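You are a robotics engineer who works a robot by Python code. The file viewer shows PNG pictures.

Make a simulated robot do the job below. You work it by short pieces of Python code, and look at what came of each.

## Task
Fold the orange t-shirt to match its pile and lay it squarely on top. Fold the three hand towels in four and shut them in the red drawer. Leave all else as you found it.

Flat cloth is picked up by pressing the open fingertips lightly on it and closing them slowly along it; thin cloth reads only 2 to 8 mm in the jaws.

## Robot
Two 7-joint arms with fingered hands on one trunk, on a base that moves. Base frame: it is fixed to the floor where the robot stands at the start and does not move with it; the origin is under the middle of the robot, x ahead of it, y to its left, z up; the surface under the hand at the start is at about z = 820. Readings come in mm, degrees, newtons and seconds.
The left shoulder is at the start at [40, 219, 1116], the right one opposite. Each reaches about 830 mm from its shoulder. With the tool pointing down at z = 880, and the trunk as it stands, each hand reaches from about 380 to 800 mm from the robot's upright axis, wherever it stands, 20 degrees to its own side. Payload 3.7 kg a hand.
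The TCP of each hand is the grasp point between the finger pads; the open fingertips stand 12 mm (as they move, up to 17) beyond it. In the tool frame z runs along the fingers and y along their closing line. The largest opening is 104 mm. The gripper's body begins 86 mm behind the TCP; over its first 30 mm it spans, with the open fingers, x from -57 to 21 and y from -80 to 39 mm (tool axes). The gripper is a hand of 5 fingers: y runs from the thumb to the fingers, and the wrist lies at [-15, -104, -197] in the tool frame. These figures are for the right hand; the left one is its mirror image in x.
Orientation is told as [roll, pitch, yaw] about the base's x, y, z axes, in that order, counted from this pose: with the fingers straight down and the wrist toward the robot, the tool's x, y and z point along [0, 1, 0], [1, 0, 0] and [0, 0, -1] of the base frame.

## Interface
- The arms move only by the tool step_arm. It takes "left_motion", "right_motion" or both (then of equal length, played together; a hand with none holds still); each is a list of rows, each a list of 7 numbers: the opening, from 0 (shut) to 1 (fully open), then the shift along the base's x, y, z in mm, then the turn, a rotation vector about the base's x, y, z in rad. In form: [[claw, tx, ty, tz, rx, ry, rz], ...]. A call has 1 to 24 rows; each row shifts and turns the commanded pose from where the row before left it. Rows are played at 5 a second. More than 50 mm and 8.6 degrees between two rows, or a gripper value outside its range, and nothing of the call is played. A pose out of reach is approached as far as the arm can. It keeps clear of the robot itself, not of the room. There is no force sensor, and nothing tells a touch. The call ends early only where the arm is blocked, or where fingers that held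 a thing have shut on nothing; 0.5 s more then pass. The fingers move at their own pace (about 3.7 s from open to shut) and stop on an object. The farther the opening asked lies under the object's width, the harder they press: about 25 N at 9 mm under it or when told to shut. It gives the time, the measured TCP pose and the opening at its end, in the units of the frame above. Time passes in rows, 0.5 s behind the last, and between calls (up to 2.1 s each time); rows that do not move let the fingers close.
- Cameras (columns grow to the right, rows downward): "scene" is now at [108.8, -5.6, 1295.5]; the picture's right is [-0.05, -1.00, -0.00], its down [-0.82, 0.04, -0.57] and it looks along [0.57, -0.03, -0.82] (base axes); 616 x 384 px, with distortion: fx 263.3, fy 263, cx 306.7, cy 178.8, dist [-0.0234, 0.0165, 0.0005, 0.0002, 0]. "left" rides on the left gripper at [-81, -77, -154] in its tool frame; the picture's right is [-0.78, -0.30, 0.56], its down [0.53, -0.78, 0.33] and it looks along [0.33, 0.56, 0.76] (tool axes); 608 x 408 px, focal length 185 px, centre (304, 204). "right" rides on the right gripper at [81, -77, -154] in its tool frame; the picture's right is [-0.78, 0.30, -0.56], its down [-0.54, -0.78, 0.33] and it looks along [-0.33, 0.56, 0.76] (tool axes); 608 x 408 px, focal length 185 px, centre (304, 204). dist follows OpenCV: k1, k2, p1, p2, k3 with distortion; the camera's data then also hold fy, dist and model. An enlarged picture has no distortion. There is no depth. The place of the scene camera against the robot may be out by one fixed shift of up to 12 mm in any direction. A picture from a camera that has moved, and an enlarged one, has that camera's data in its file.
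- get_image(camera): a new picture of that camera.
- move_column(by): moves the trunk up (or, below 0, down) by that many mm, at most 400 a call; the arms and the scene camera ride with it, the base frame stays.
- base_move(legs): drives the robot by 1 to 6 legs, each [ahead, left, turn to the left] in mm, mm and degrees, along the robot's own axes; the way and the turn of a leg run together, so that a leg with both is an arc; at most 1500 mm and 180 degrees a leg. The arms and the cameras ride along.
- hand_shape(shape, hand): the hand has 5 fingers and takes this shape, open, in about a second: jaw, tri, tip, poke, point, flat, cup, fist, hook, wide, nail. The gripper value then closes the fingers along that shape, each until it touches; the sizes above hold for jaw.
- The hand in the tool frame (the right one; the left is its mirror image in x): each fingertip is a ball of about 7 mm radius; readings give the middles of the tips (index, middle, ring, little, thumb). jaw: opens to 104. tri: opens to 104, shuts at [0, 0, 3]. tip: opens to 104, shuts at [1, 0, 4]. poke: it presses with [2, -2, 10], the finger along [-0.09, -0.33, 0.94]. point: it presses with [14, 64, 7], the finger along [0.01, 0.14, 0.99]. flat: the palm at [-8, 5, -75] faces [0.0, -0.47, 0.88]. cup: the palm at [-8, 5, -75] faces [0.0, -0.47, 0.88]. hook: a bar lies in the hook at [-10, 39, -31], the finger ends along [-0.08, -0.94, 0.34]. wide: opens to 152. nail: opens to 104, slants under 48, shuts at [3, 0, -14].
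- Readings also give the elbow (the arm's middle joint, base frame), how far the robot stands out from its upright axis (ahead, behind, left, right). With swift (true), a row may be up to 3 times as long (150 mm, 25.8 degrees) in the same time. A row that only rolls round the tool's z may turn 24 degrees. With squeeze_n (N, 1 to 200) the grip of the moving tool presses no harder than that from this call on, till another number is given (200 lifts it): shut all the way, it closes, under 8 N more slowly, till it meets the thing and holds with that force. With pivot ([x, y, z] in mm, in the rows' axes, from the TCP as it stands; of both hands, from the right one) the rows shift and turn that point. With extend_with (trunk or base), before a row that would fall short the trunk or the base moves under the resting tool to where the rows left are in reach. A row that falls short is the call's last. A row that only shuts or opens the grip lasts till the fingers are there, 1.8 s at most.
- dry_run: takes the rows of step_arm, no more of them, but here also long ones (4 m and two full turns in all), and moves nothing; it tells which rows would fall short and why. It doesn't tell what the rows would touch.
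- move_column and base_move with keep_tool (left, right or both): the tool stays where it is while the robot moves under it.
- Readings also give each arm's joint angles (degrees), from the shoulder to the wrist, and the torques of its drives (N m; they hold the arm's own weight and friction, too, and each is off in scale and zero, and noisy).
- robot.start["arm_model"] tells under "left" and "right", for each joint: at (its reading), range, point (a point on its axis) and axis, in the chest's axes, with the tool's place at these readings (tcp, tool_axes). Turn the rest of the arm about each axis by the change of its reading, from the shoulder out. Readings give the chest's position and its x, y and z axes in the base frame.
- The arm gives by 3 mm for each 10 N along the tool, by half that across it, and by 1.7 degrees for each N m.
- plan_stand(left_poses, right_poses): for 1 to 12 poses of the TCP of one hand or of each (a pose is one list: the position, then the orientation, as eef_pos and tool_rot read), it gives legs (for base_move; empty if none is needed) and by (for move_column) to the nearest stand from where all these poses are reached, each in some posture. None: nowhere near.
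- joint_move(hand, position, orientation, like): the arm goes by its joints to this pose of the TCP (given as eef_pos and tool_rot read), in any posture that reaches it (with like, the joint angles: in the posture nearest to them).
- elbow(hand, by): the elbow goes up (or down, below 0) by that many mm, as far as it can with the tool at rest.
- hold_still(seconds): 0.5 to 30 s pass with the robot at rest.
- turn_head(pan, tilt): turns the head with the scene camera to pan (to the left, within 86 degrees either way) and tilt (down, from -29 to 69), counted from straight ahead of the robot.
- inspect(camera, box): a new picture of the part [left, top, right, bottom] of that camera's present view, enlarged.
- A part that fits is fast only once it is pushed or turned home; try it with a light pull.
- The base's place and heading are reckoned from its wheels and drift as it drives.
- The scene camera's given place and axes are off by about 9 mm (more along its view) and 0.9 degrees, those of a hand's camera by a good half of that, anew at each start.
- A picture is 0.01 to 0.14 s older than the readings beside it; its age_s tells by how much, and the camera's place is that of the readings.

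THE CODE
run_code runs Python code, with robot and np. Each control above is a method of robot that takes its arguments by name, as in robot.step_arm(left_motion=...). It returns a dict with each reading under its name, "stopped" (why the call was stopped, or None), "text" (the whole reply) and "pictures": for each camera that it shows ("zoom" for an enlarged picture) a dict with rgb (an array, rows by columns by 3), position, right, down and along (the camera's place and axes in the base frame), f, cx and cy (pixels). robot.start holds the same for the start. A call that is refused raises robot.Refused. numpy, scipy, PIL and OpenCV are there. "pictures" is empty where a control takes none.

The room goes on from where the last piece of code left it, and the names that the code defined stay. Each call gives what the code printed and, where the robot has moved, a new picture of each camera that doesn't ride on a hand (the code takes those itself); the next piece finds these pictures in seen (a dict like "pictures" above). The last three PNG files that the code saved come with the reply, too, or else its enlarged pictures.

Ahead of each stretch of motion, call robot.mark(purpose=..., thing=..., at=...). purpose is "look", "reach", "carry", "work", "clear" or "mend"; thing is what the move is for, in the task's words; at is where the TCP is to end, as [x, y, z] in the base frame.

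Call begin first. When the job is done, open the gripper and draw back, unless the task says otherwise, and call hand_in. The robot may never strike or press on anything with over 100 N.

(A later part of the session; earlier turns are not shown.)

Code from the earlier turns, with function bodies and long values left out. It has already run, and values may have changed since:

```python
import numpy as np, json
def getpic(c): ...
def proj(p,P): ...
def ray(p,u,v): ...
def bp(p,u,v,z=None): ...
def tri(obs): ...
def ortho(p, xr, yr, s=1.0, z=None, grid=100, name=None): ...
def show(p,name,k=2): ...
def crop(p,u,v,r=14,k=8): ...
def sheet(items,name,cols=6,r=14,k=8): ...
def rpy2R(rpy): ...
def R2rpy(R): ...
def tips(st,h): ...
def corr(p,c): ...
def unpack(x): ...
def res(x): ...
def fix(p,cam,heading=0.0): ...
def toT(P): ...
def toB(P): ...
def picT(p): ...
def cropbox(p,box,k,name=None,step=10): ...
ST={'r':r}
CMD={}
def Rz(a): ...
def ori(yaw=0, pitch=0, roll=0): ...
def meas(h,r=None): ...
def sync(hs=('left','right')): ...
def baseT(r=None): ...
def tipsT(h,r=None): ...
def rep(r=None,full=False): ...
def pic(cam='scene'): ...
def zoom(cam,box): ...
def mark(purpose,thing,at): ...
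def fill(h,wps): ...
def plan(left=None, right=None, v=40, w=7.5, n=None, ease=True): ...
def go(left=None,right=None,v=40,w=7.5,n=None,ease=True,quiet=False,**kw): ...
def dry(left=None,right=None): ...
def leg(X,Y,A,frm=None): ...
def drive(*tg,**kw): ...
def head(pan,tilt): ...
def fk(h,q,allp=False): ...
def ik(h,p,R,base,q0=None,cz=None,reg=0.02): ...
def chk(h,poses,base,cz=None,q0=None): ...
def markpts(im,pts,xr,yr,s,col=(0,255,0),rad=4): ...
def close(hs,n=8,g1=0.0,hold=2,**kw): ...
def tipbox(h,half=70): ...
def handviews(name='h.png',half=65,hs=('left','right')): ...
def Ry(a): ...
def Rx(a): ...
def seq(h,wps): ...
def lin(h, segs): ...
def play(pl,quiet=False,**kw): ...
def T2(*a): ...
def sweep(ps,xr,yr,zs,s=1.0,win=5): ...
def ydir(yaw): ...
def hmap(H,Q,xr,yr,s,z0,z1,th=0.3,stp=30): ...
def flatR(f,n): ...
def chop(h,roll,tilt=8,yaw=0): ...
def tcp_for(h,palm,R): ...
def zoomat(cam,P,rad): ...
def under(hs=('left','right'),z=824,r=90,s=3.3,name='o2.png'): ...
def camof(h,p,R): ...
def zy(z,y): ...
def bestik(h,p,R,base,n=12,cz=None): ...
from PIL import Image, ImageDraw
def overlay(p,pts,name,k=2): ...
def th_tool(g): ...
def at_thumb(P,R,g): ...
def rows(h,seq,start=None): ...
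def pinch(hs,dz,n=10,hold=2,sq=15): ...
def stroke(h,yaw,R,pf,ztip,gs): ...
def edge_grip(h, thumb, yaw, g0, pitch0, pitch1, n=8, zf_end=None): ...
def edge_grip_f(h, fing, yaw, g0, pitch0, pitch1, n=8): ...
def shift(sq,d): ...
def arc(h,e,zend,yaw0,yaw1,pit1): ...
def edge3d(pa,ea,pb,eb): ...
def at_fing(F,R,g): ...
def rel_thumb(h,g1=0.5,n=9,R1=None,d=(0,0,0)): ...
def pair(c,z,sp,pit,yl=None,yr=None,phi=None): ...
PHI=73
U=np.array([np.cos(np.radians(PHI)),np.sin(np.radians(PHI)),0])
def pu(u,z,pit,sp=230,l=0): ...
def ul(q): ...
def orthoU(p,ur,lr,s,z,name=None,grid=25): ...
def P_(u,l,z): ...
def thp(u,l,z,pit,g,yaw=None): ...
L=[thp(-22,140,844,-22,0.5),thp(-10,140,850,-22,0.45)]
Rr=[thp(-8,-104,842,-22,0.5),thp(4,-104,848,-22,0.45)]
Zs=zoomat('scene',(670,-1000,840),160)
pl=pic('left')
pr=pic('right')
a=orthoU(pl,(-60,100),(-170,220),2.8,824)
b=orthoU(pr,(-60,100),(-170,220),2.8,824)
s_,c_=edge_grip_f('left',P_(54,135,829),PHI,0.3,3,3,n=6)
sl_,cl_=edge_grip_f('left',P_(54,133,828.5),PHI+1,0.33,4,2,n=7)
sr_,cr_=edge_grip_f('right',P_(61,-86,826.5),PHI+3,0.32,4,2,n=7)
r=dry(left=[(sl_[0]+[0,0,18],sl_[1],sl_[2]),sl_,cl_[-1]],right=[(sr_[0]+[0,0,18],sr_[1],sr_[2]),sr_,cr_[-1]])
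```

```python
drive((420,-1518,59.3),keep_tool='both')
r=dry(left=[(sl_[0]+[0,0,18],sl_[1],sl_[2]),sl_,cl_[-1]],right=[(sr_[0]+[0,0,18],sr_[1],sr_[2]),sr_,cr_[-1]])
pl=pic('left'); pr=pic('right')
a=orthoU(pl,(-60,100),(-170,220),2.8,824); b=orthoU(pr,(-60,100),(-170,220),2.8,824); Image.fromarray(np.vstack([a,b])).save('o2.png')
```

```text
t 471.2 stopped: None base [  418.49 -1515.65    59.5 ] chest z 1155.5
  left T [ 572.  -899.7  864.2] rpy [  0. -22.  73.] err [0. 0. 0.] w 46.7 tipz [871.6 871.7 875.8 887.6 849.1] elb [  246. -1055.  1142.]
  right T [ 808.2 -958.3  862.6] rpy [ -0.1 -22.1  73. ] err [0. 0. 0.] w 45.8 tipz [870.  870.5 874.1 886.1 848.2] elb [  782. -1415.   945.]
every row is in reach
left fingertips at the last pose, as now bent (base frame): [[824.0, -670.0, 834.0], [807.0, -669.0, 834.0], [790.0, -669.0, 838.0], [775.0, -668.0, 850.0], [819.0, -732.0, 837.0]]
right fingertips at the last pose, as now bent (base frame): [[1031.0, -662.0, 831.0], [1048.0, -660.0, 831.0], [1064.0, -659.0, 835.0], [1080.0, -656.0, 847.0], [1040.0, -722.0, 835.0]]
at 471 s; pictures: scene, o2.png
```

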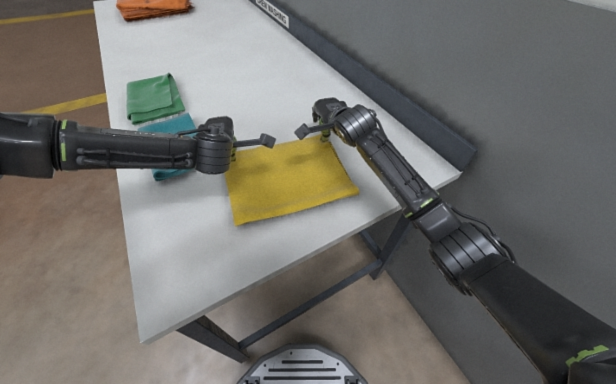

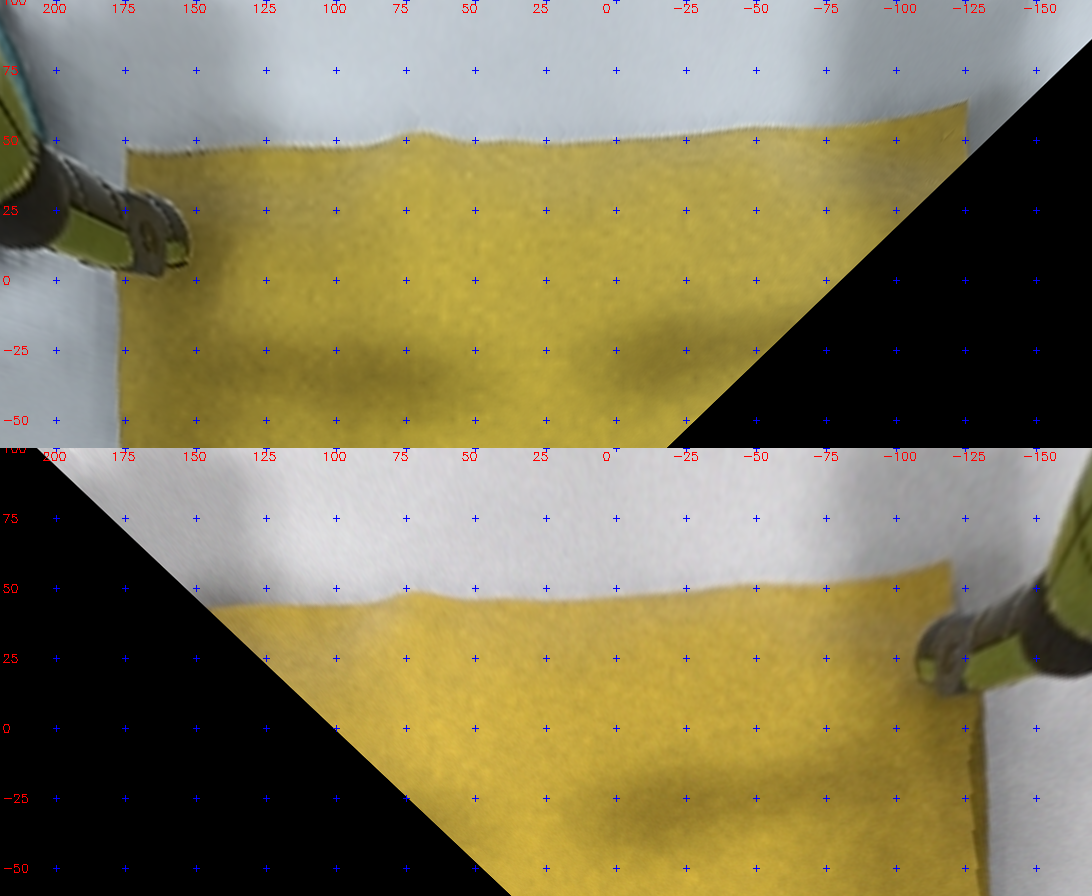

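```python
sl_,cl_=edge_grip_f('left',P_(56,133,828.5),PHI+1,0.34,4,2,n=7)
sr_,cr_=edge_grip_f('right',P_(63,-84,826.5),PHI+3,0.33,4,2,n=7)
play({'left':lin('left',[(sl_[0]+[0,0,20],sl_[1],sl_[2],4),(sl_[0]+[0,0,6],None,None,1),(sl_[0],None,None,2)]),
      'right':lin('right',[(sr_[0]+[0,0,20],sr_[1],sr_[2],4),(sr_[0]+[0,0,6],None,None,1),(sr_[0],None,None,2)])})
handviews(half=50)
for h in ('left','right'): print([ul(t) for t in tipsT(h)])
```

```text
t 473.7 stopped: None base [  418.49 -1515.65    59.5 ] chest z 1155.5
  left T [ 585.4 -892.1  834.2] rpy [ 0.1  4.  73.9] err [ 1.2 -0.2 -0.1] w 35.4 tipz [829.2 828.8 832.4 844.5 833.1] elb [  284. -1057.  1148.]
  right T [ 795.6 -947.6  832.1] rpy [-0.1  3.9 75.9] err [ 0.8  0.8 -0.1] w 36.2 tipz [826.1 826.8 830.4 842.5 830.5] elb [  757. -1335.  1032.]
[array([ 55., 126., 829.]), array([ 55., 142., 829.]), array([ 57., 160., 832.]), array([ 57., 174., 845.]), array([  4., 130., 833.])]
[array([ 63., -79., 826.]), array([ 65., -95., 827.]), array([  66., -111.,  830.]), array([  69., -127.,  843.]), array([ 15., -87., 830.])]
at 474 s; pictures: scene, h.png
```

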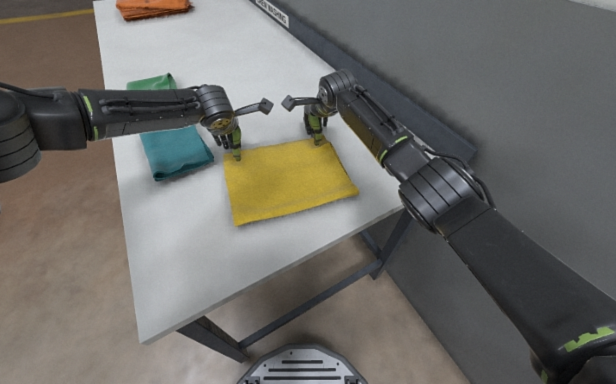

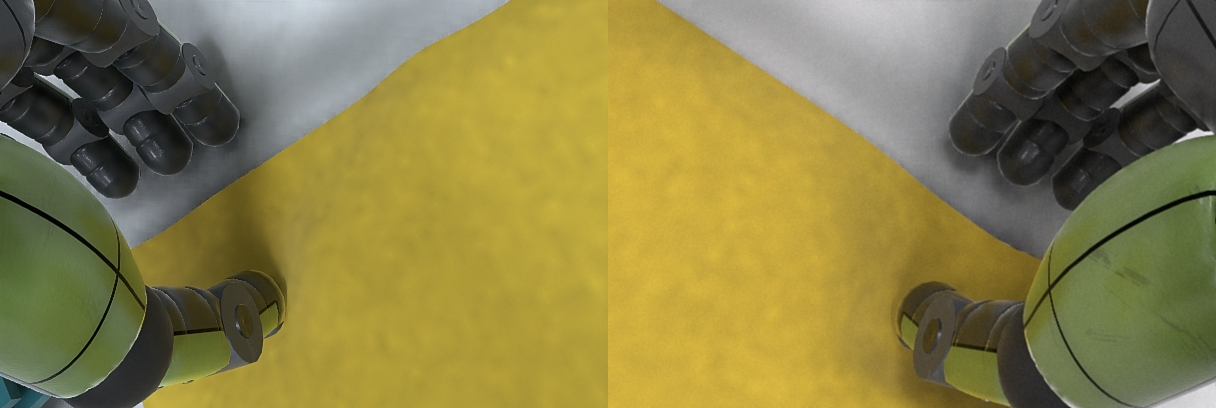

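```python
a_=[(sl_[0]+[0,0,-2],sl_[1],sl_[2])]+shift(cl_,(0,0,-2)); b_=[(sr_[0]+[0,0,-2],sr_[1],sr_[2])]+shift(cr_,(0,0,-2))
play({'left':a_+[a_[-1]]*2,'right':b_+[b_[-1]]*2},squeeze_n=15)
handviews(half=50)
for h in ('left','right'): print(ul(meas(h)[0]))
Zs=zoomat('scene',(670,-1000,840),160); show(Zs,'s.png',2)
```

```text
t 476.2 stopped: None base [  418.49 -1515.65    59.5 ] chest z 1155.5
  left T [ 581.7 -905.5  836.7] rpy [-0.2  2.2 73.9] err [ 1.3 -0.5 -0.2] w 7.7 tipz [832.1 832.3 836.7 848.4 836.2] elb [  273. -1056.  1150.]
  right T [ 792.3 -960.3  835.4] rpy [ 0.2  1.9 75.9] err [0.7 0.8 0.5] w 0.0 tipz [831.1 830.3 835.5 847.8 831.5] elb [  773. -1354.  1010.]
[ 17. 131. 837.]
[ 26. -86. 835.]
at 476 s; pictures: scene, h.png, s.png
```

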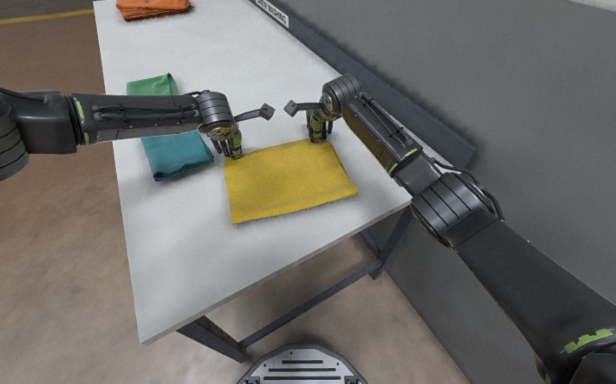

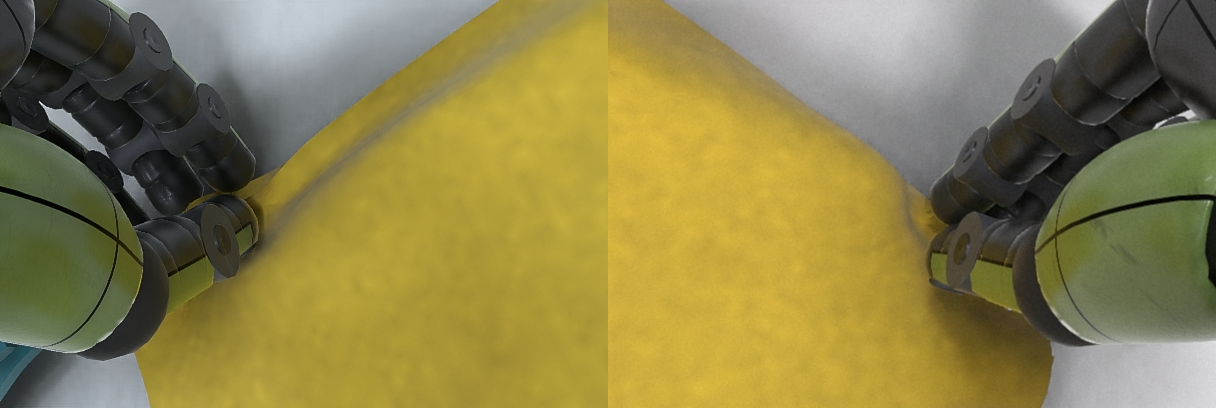

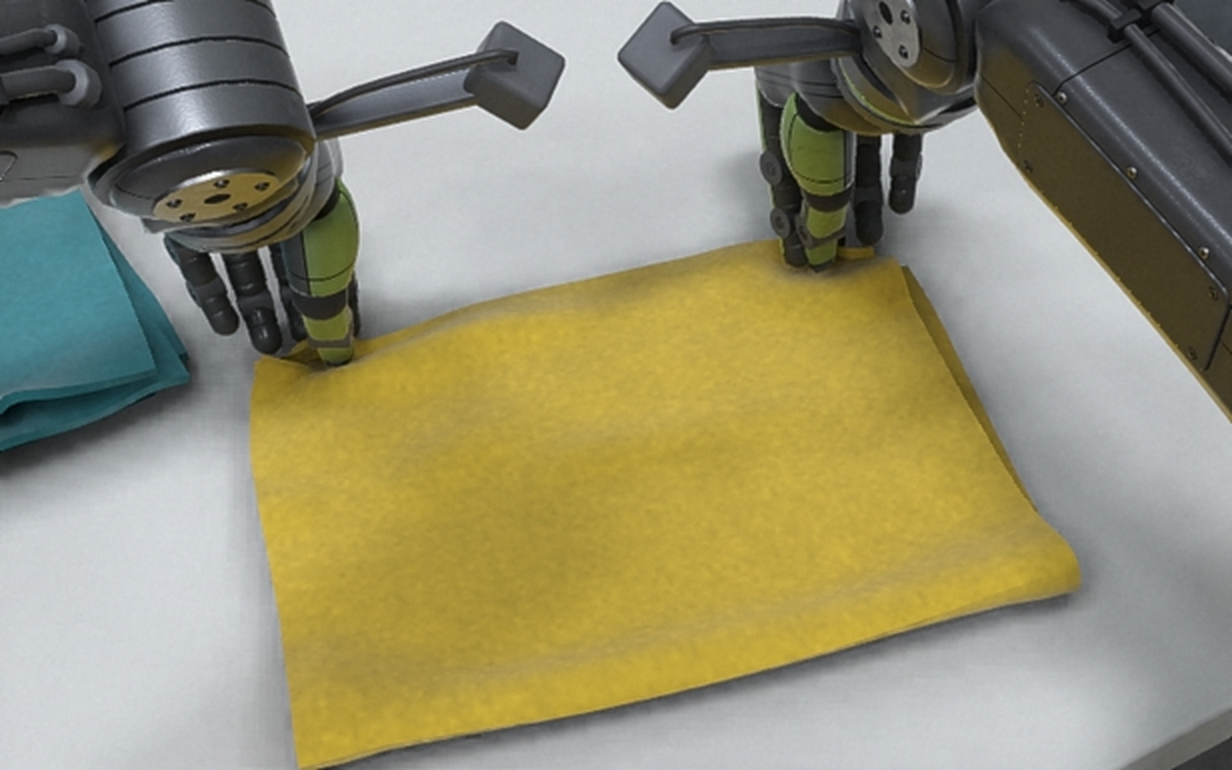

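```python
pl=pic('left'); pr=pic('right')
a=orthoU(pl,(-80,80),(-170,220),2.8,828); b=orthoU(pr,(-80,80),(-170,220),2.8,828); Image.fromarray(np.vstack([a,b])).save('o2.png')
Za=zoomat('scene',P_(10,135,835),50); Zb=zoomat('scene',P_(20,-95,835),50)
Zc=zoom('left',tipbox('left',30)); Zd=zoom('right',tipbox('right',30))
Image.fromarray(np.vstack([np.hstack([Za['rgb'],Zb['rgb']])[:,:1216],np.hstack([Zc['rgb'],Zd['rgb']])])).save('a.png')
Zs=zoomat('scene',(670,-1030,840),200); orthoU(Zs,(-240,90),(-200,220),2.8,828,'o.png')
```

```text
at 476 s; pictures: o2.png, a.png, o.png
```

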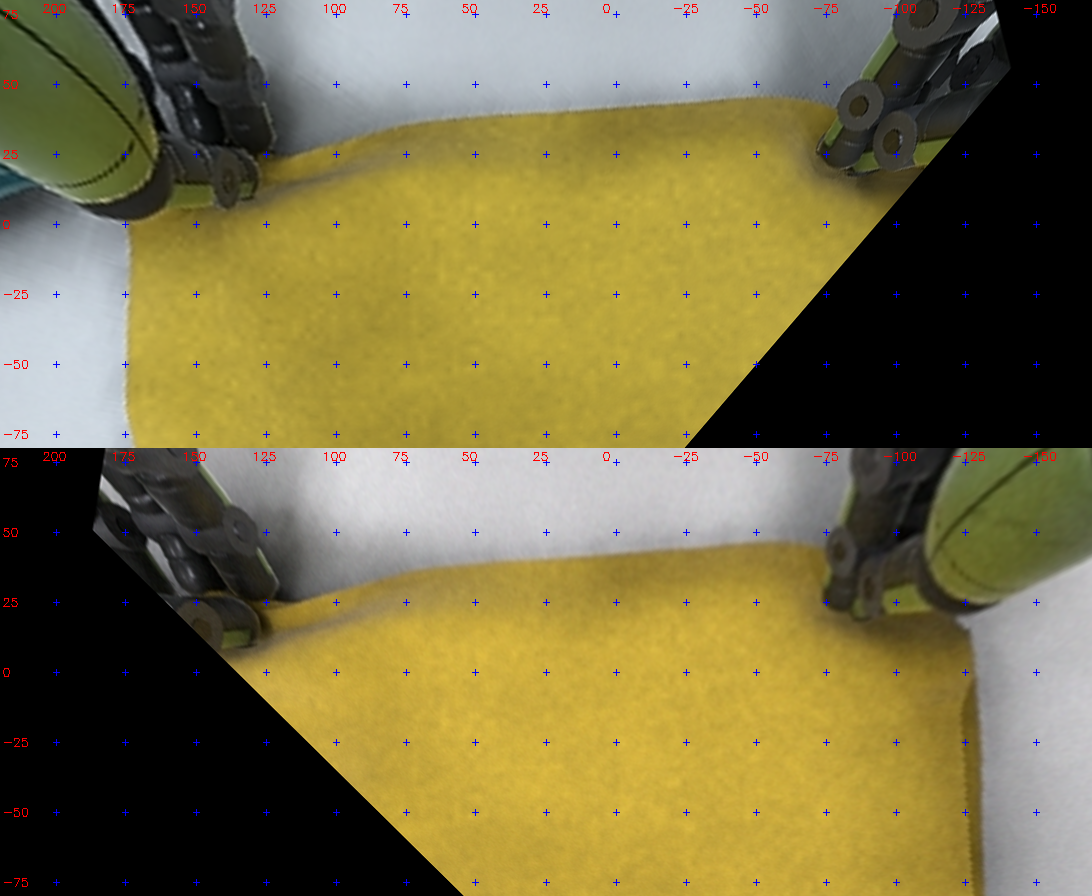

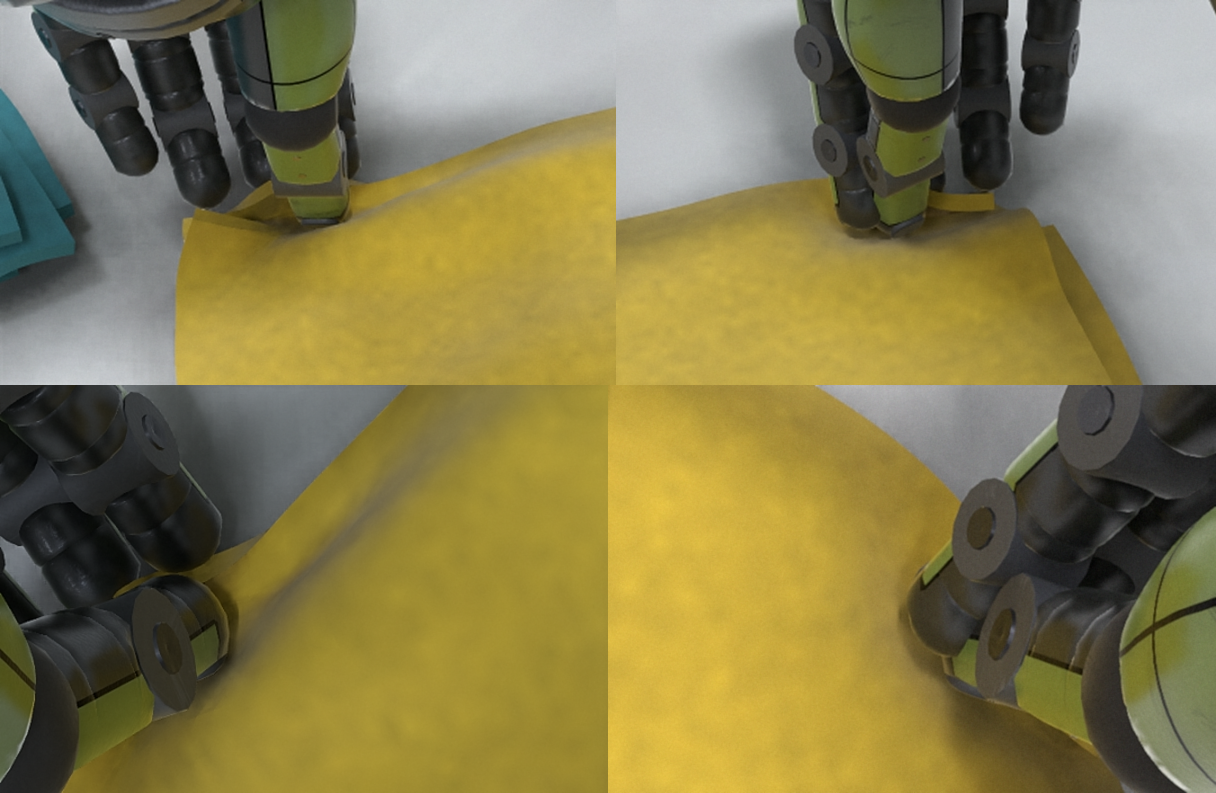

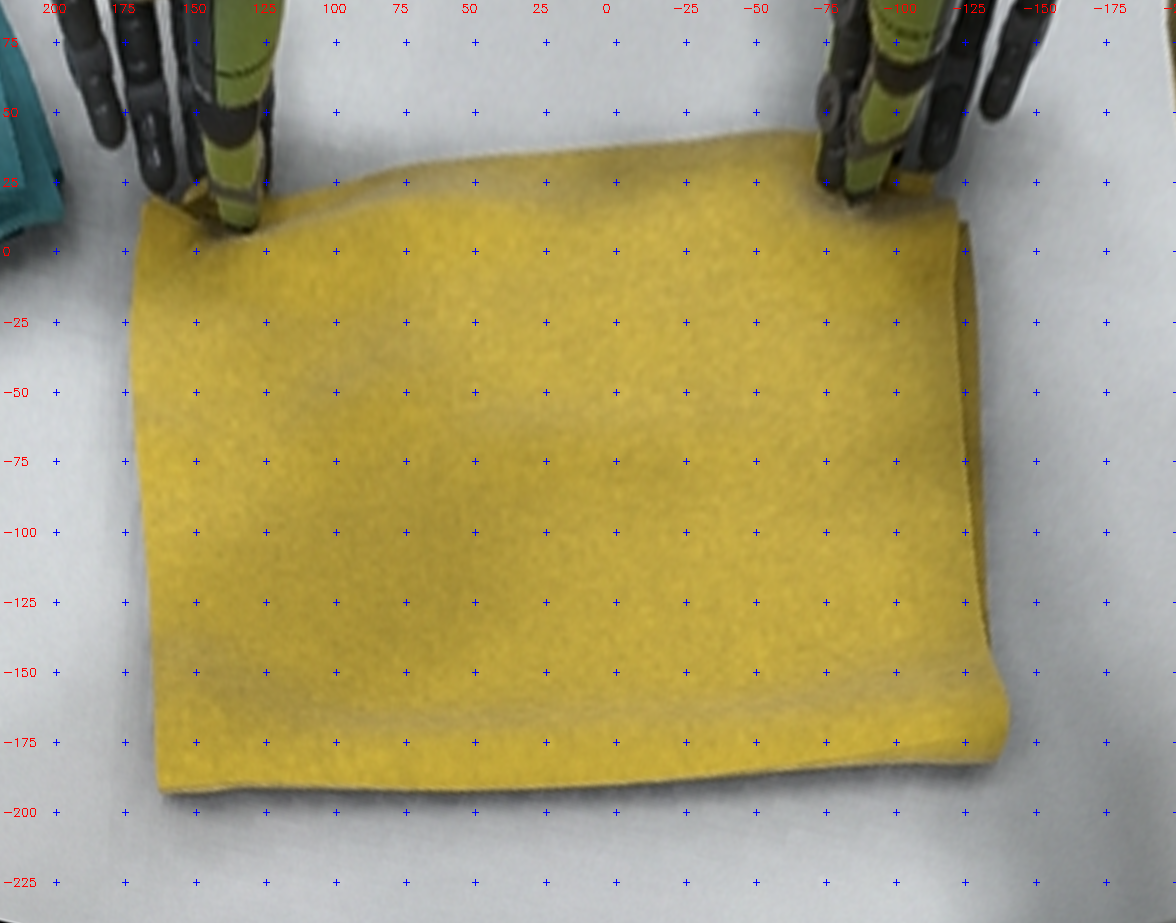

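```python
sr_,cr_=edge_grip_f('right',P_(66,-82,825),PHI+3,0.38,4,4,n=7)
mark('mend','yellow hand towel',sr_[0])
p0=CMD['right'][0]
play({'right':lin('right',[(p0+[0,0,14],None,0.1,2),(sr_[0]+[0,0,18],sr_[1],sr_[2],5)])})
pl=pic('left'); pr=pic('right')
a=orthoU(pl,(-80,80),(-170,220),2.8,825); b=orthoU(pr,(-80,80),(-170,220),2.8,825); Image.fromarray(np.vstack([a,b])).save('o2.png')
handviews(half=50)
```

```text
t 478.6 stopped: None base [  418.49 -1515.65    59.5 ] chest z 1155.4
  left T [ 581.8 -905.5  836.6] rpy [-0.2  2.2 73.9] err [ 1.4 -0.5 -0.3] w 4.6 tipz [832.6 832.6 835.8 848.7 833.7] elb [  273. -1056.  1150.]
  right T [ 793.5 -946.9  848.6] rpy [ 0.   3.9 76. ] err [ 0.4  0.6 -0.3] w 42.7 tipz [842.6 842.4 846.3 858.8 847.9] elb [  763. -1335.  1038.]
at 479 s; pictures: scene, o2.png, h.png
```

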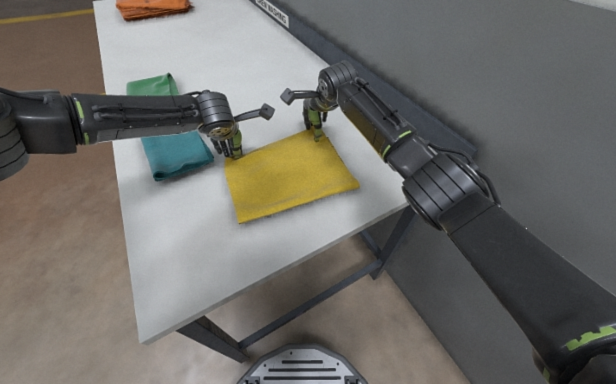

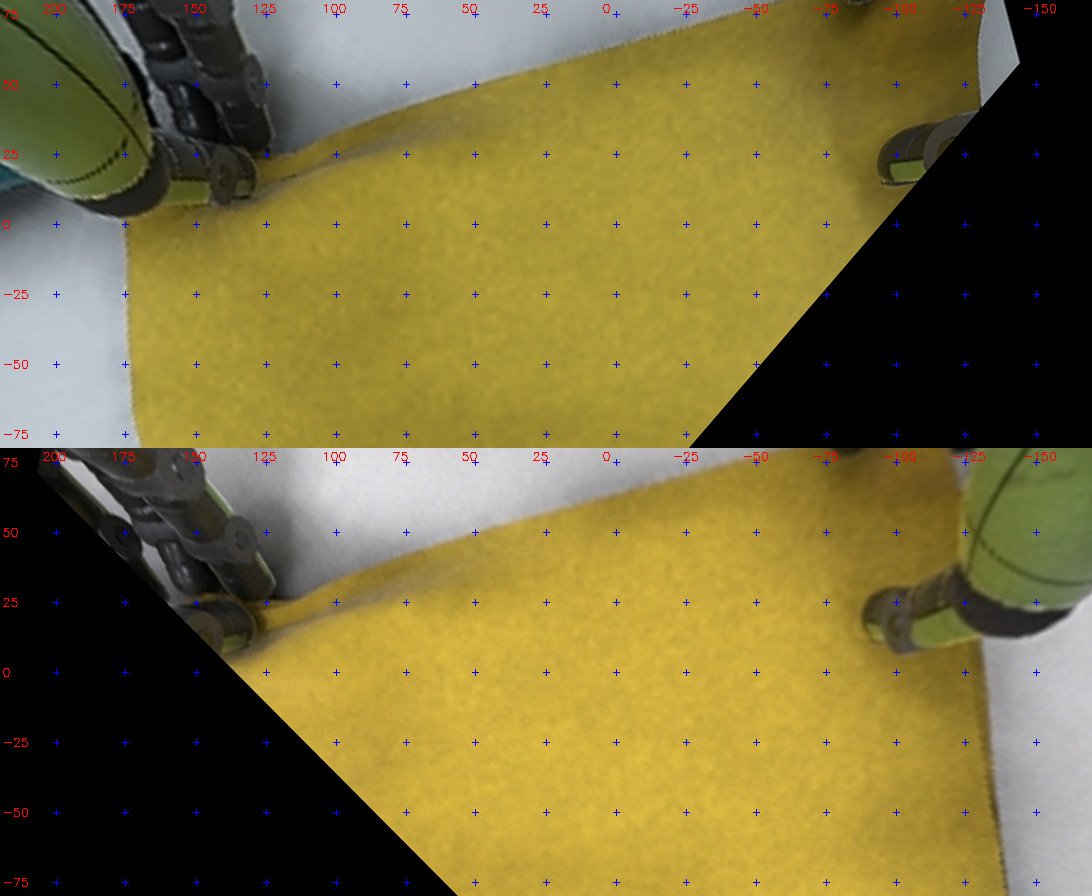

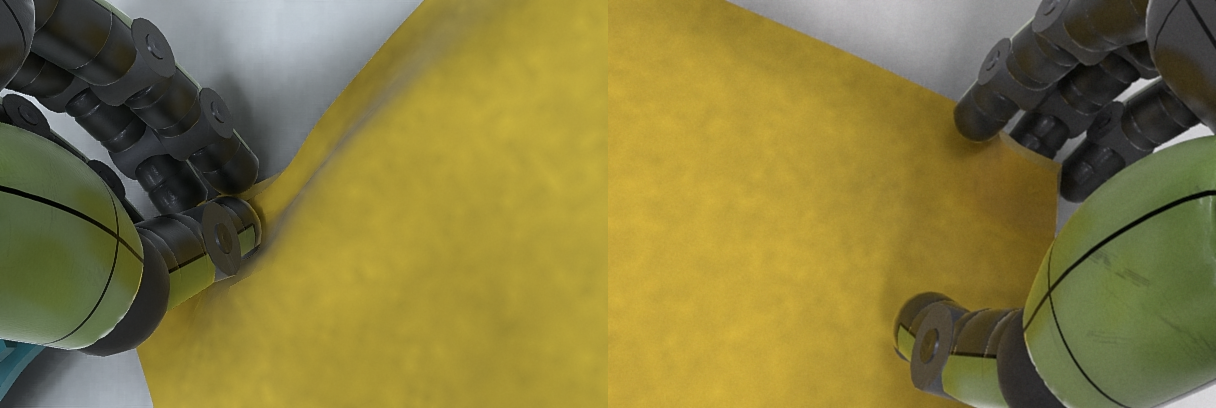

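```python
Zs=zoomat('scene',(680,-1020,840),200); orthoU(Zs,(-240,110),(-200,220),2.8,828,'o.png')
Za=zoomat('scene',P_(55,-100,840),50); Zb=zoomat('left',P_(65,-95,840),50)
Zc=zoom('left',tipbox('left',30)); Zd=zoomat('right',P_(65,-95,843),35)
Image.fromarray(np.vstack([np.hstack([Za['rgb'][:385],Zb['rgb'][:385]])[:,:1216],np.hstack([Zc['rgb'],Zd['rgb']])])).save('a.png')
for h in ('left','right'): print([ul(t) for t in tipsT(h)])
```

```text
[array([ 26., 124., 833.]), array([ 27., 142., 833.]), array([ 21., 158., 836.]), array([ 23., 173., 849.]), array([ 12., 131., 834.])]
[array([ 70., -76., 843.]), array([ 68., -93., 842.]), array([  68., -110.,  846.]), array([  71., -124.,  859.]), array([ 12., -85., 848.])]
at 479 s; pictures: o.png, a.png
```

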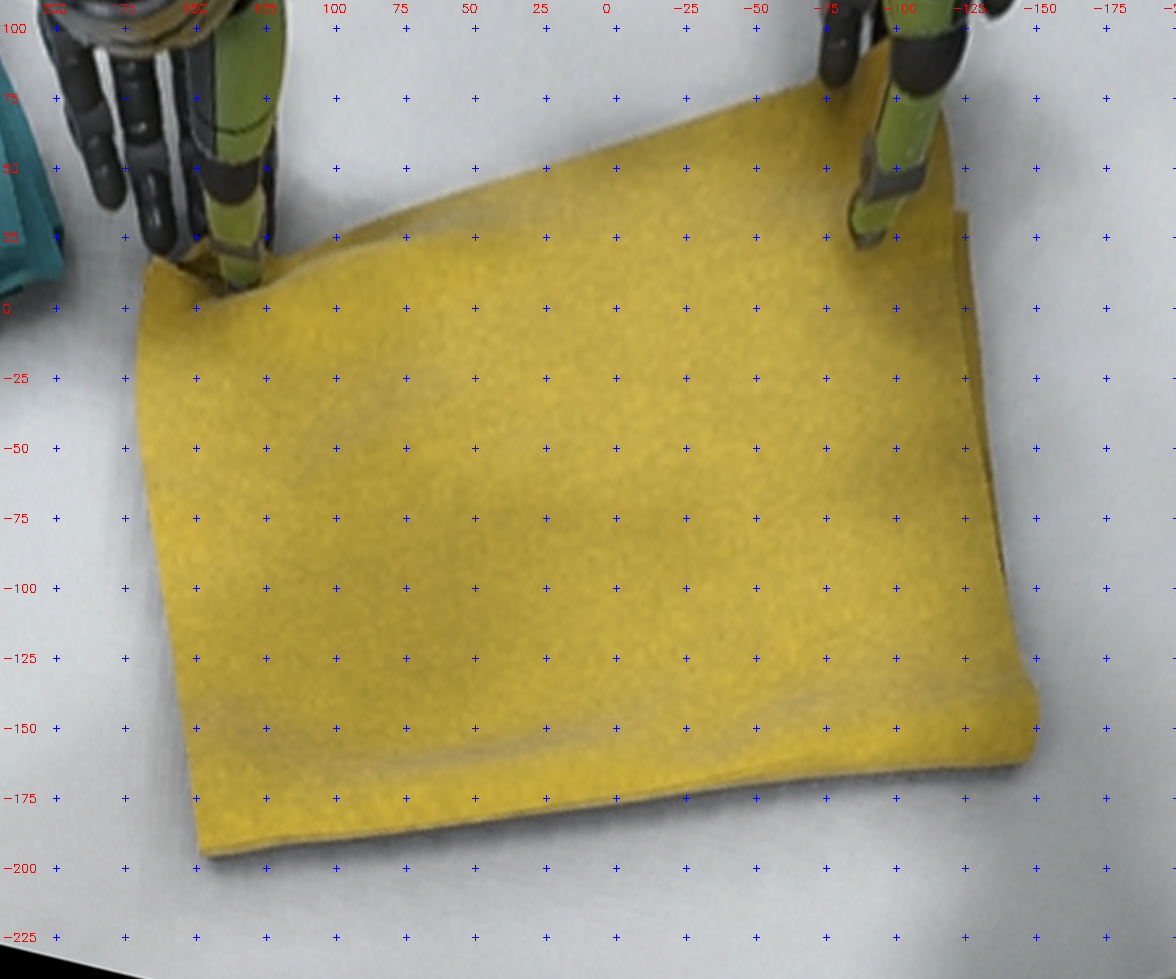

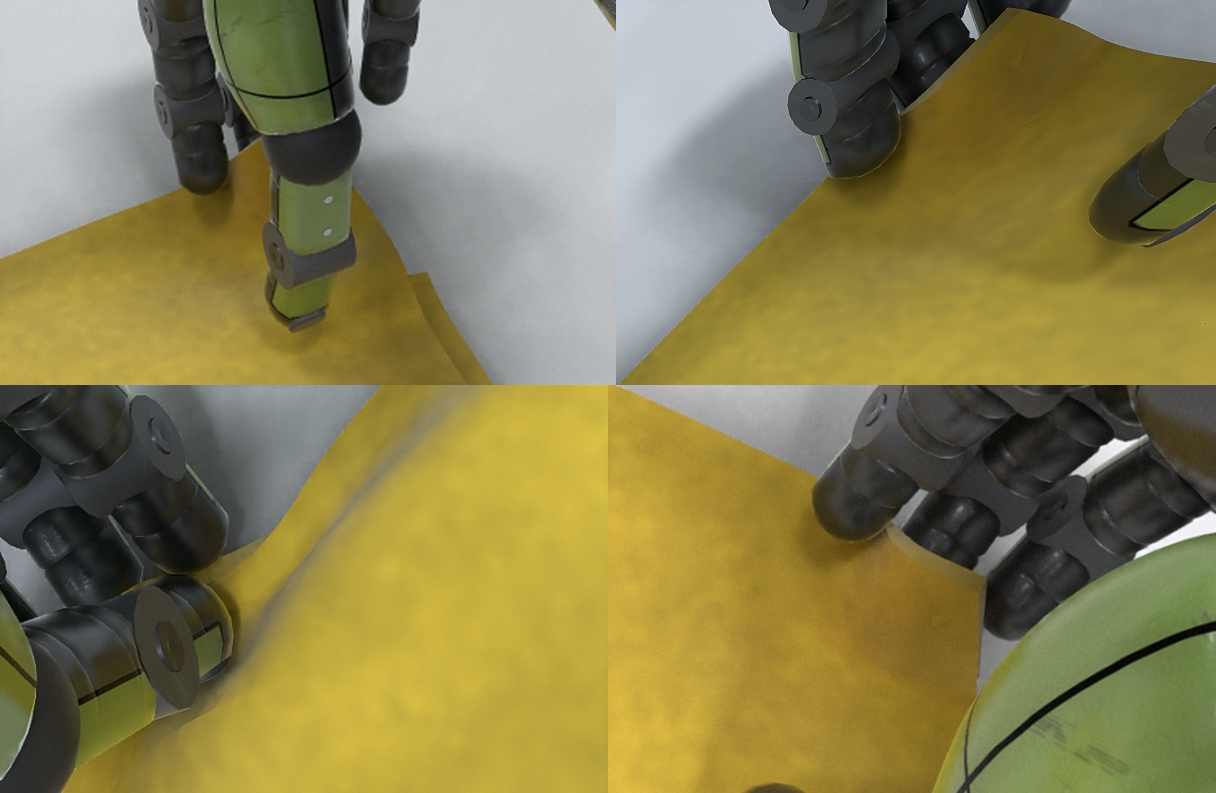

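```python
p,R,g=CMD['right']; F=p+R@np.array([0,8+52*g,4.]); sq_=[]
for f_ in np.linspace(0,1,9)[1:]:
    gg=g*(1-f_); Ri=ori(PHI+3,4-7*min(1,2*f_)); sq_.append((at_fing(F+[0,0,-3*min(1,2*f_)]-U*5*f_,Ri,max(gg,0.05)),Ri,gg))
mark('mend','yellow hand towel',sq_[-1][0])
play({'right':sq_+[sq_[-1]]*2},squeeze_n=15)
Zb=zoomat('left',P_(55,-95,840),50); Zc=zoom('left',tipbox('left',30)); Zd=zoom('right',tipbox('right',30)); Za=zoomat('scene',P_(55,-100,840),50)
Image.fromarray(np.vstack([np.hstack([Za['rgb'][:385],Zb['rgb'][:385]])[:,:1216],np.hstack([Zc['rgb'],Zd['rgb']])])).save('a.png')
for h in ('left','right'): print([ul(t) for t in tipsT(h)])
```

```text
t 482.2 stopped: None base [  418.49 -1515.65    59.5 ] chest z 1155.4
  left T [ 581.8 -905.5  836.6] rpy [-0.2  2.2 73.9] err [ 1.4 -0.5 -0.3] w 4.6 tipz [832.6 832.6 835.8 848.7 833.7] elb [  273. -1056.  1150.]
  right T [ 796.3 -935.5  842.9] rpy [-0.1 -3.2 76. ] err [ 0.7  0.6 -0.5] w 0.0 tipz [839.5 838.3 842.7 855.9 839.6] elb [  768. -1346.  1019.]
[array([ 26., 124., 833.]), array([ 27., 142., 833.]), array([ 21., 158., 836.]), array([ 23., 173., 849.]), array([ 12., 131., 834.])]
[array([ 51., -73., 839.]), array([ 57., -93., 838.]), array([  53., -111.,  843.]), array([  55., -126.,  856.]), array([ 49., -83., 840.])]
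at 482 s; pictures: scene, a.png
```

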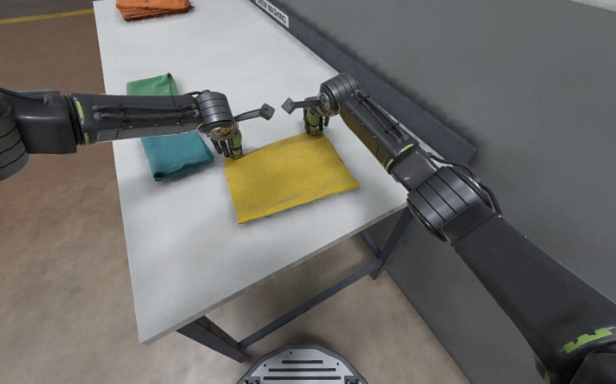

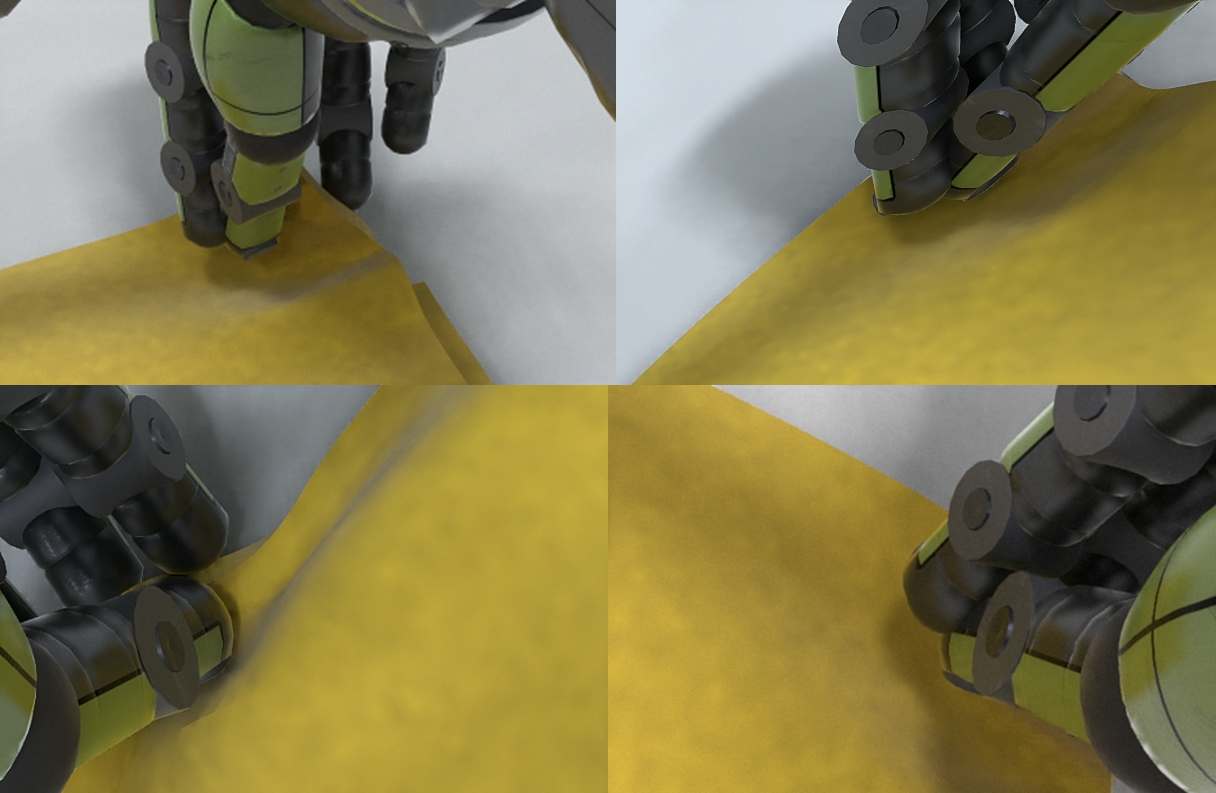

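```python
U5=np.array([np.cos(np.radians(PHI+5)),np.sin(np.radians(PHI+5)),0])
FL=P_(-3,131,0); FR=P_(21,-88,0)   # where the grips are to end
def two(dl,dr,z,pit): return (FL+U5*dl+[0,0,z],ori(PHI+4,pit),0),(FR+U5*dr+[0,0,z],ori(PHI+5,pit),0)
W=[two(12,22,865,0),two(-8,-4,915,-5)]
mark('mend','yellow hand towel',FL+[0,0,846])
go(left=[w[0] for w in W],right=[w[1] for w in W],v=20)
Zs=zoomat('scene',(680,-1020,860),200); show(Zs,'s.png',2)
handviews(half=80)
```

```text
t 483.8 stopped: None base [  418.49 -1515.65    59.5 ] chest z 1156.5
  left T [ 575.7 -932.4  914.7] rpy [ 0.2 -5.1 77. ] err [ 1.5  0.  -0.3] w 4.4 tipz [911.8 912.1 914.7 927.8 911.1] elb [  253. -1057.  1193.]
  right T [ 792.3 -969.9  915. ] rpy [-0.  -4.8 77.9] err [ 0.8 -0.3  0. ] w 0.0 tipz [911.6 910.6 914.8 927.9 911.6] elb [  804. -1373.  1016.]
at 484 s; pictures: scene, s.png, h.png
```

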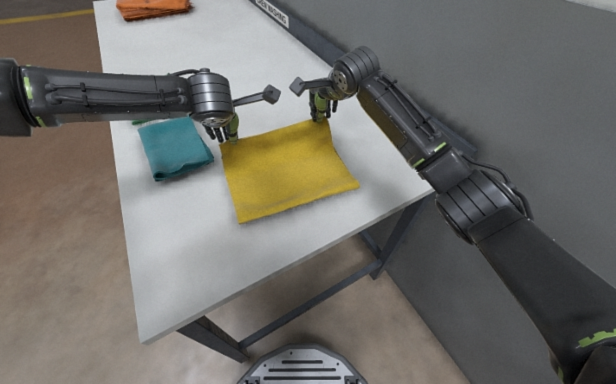

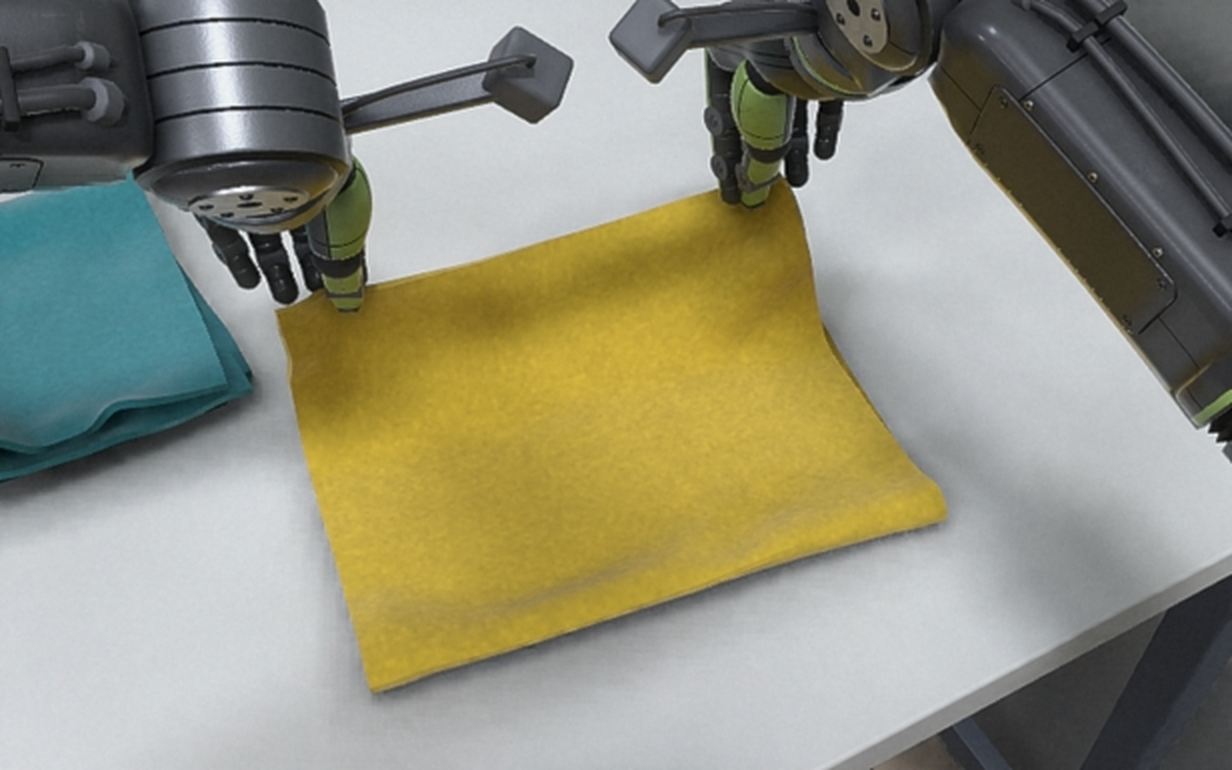

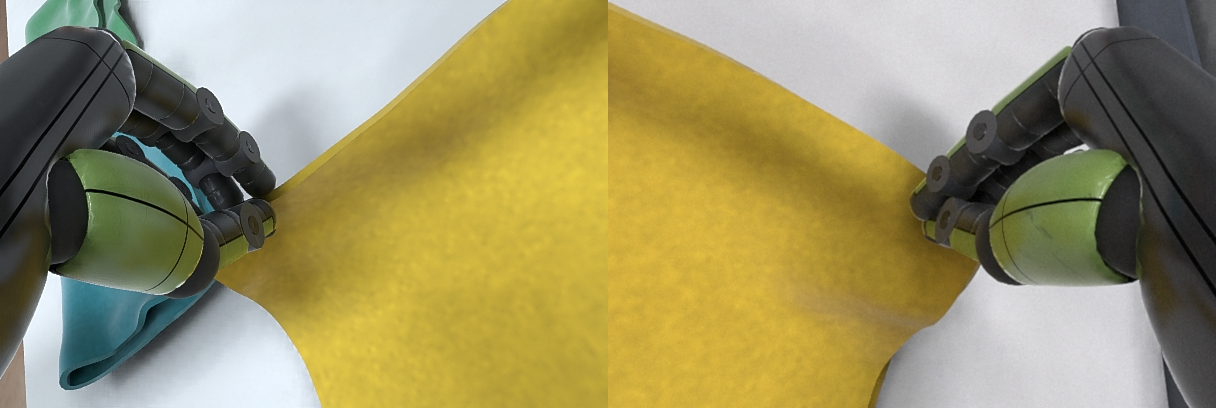

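```python
FL=P_(3,131,0); FR=P_(23,-88,0)
W=[two(-70,-68,985,-10),two(-160,-160,1035,-18),two(-245,-245,1043,-22)]
W2=[two(-215,-215,1028,-18),two(-135,-135,996,-10),two(-65,-65,935,-2),two(-30,-30,890,2)]
r=dry(left=[w[0] for w in W+W2],right=[w[1] for w in W+W2])
if r['text'].startswith('every row'):
    mark('mend','yellow hand towel',FL+[0,0,846])
    ok=go(left=[w[0] for w in W+W2],right=[w[1] for w in W+W2],v=23)
    Zs=zoomat('scene',(680,-1020,850),200); show(Zs,'s.png',2)
    pl=pic('left'); pr=pic('right')
    a=orthoU(pl,(-80,90),(-170,220),2.8,824); b=orthoU(pr,(-80,90),(-170,220),2.8,824); Image.fromarray(np.vstack([a,b])).save('o2.png')
    orthoU(Zs,(-260,110),(-200,220),2.8,828,'o.png')
```

```text
every row is in reach
left fingertips at the last pose, as now bent (base frame): [[828.0, -733.0, 886.0], [810.0, -733.0, 886.0], [795.0, -740.0, 889.0], [780.0, -739.0, 902.0], [823.0, -748.0, 888.0]]
right fingertips at the last pose, as now bent (base frame): [[1032.0, -724.0, 887.0], [1052.0, -717.0, 884.0], [1069.0, -721.0, 890.0], [1084.0, -717.0, 902.0], [1041.0, -726.0, 887.0]]
t 491.8 stopped: None base [  418.49 -1515.65    59.5 ] chest z 1155.5
  left T [ 572.9 -947.6  890.7] rpy [ 0.1  2.  77.2] err [1.5 0.6 0.7] w 4.3 tipz [886.7 886.1 890.2 903.1 889.4] elb [  271. -1062.  1218.]
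  right T [ 787.8 -993.   889.9] rpy [ 0.3  1.9 78.1] err [ 1.2  0.1 -0.1] w 0.0 tipz [886.5 884.8 889.4 902.4 886.8] elb [  803. -1376.  1010.]
at 492 s; pictures: scene, s.png, o2.png, o.png
```

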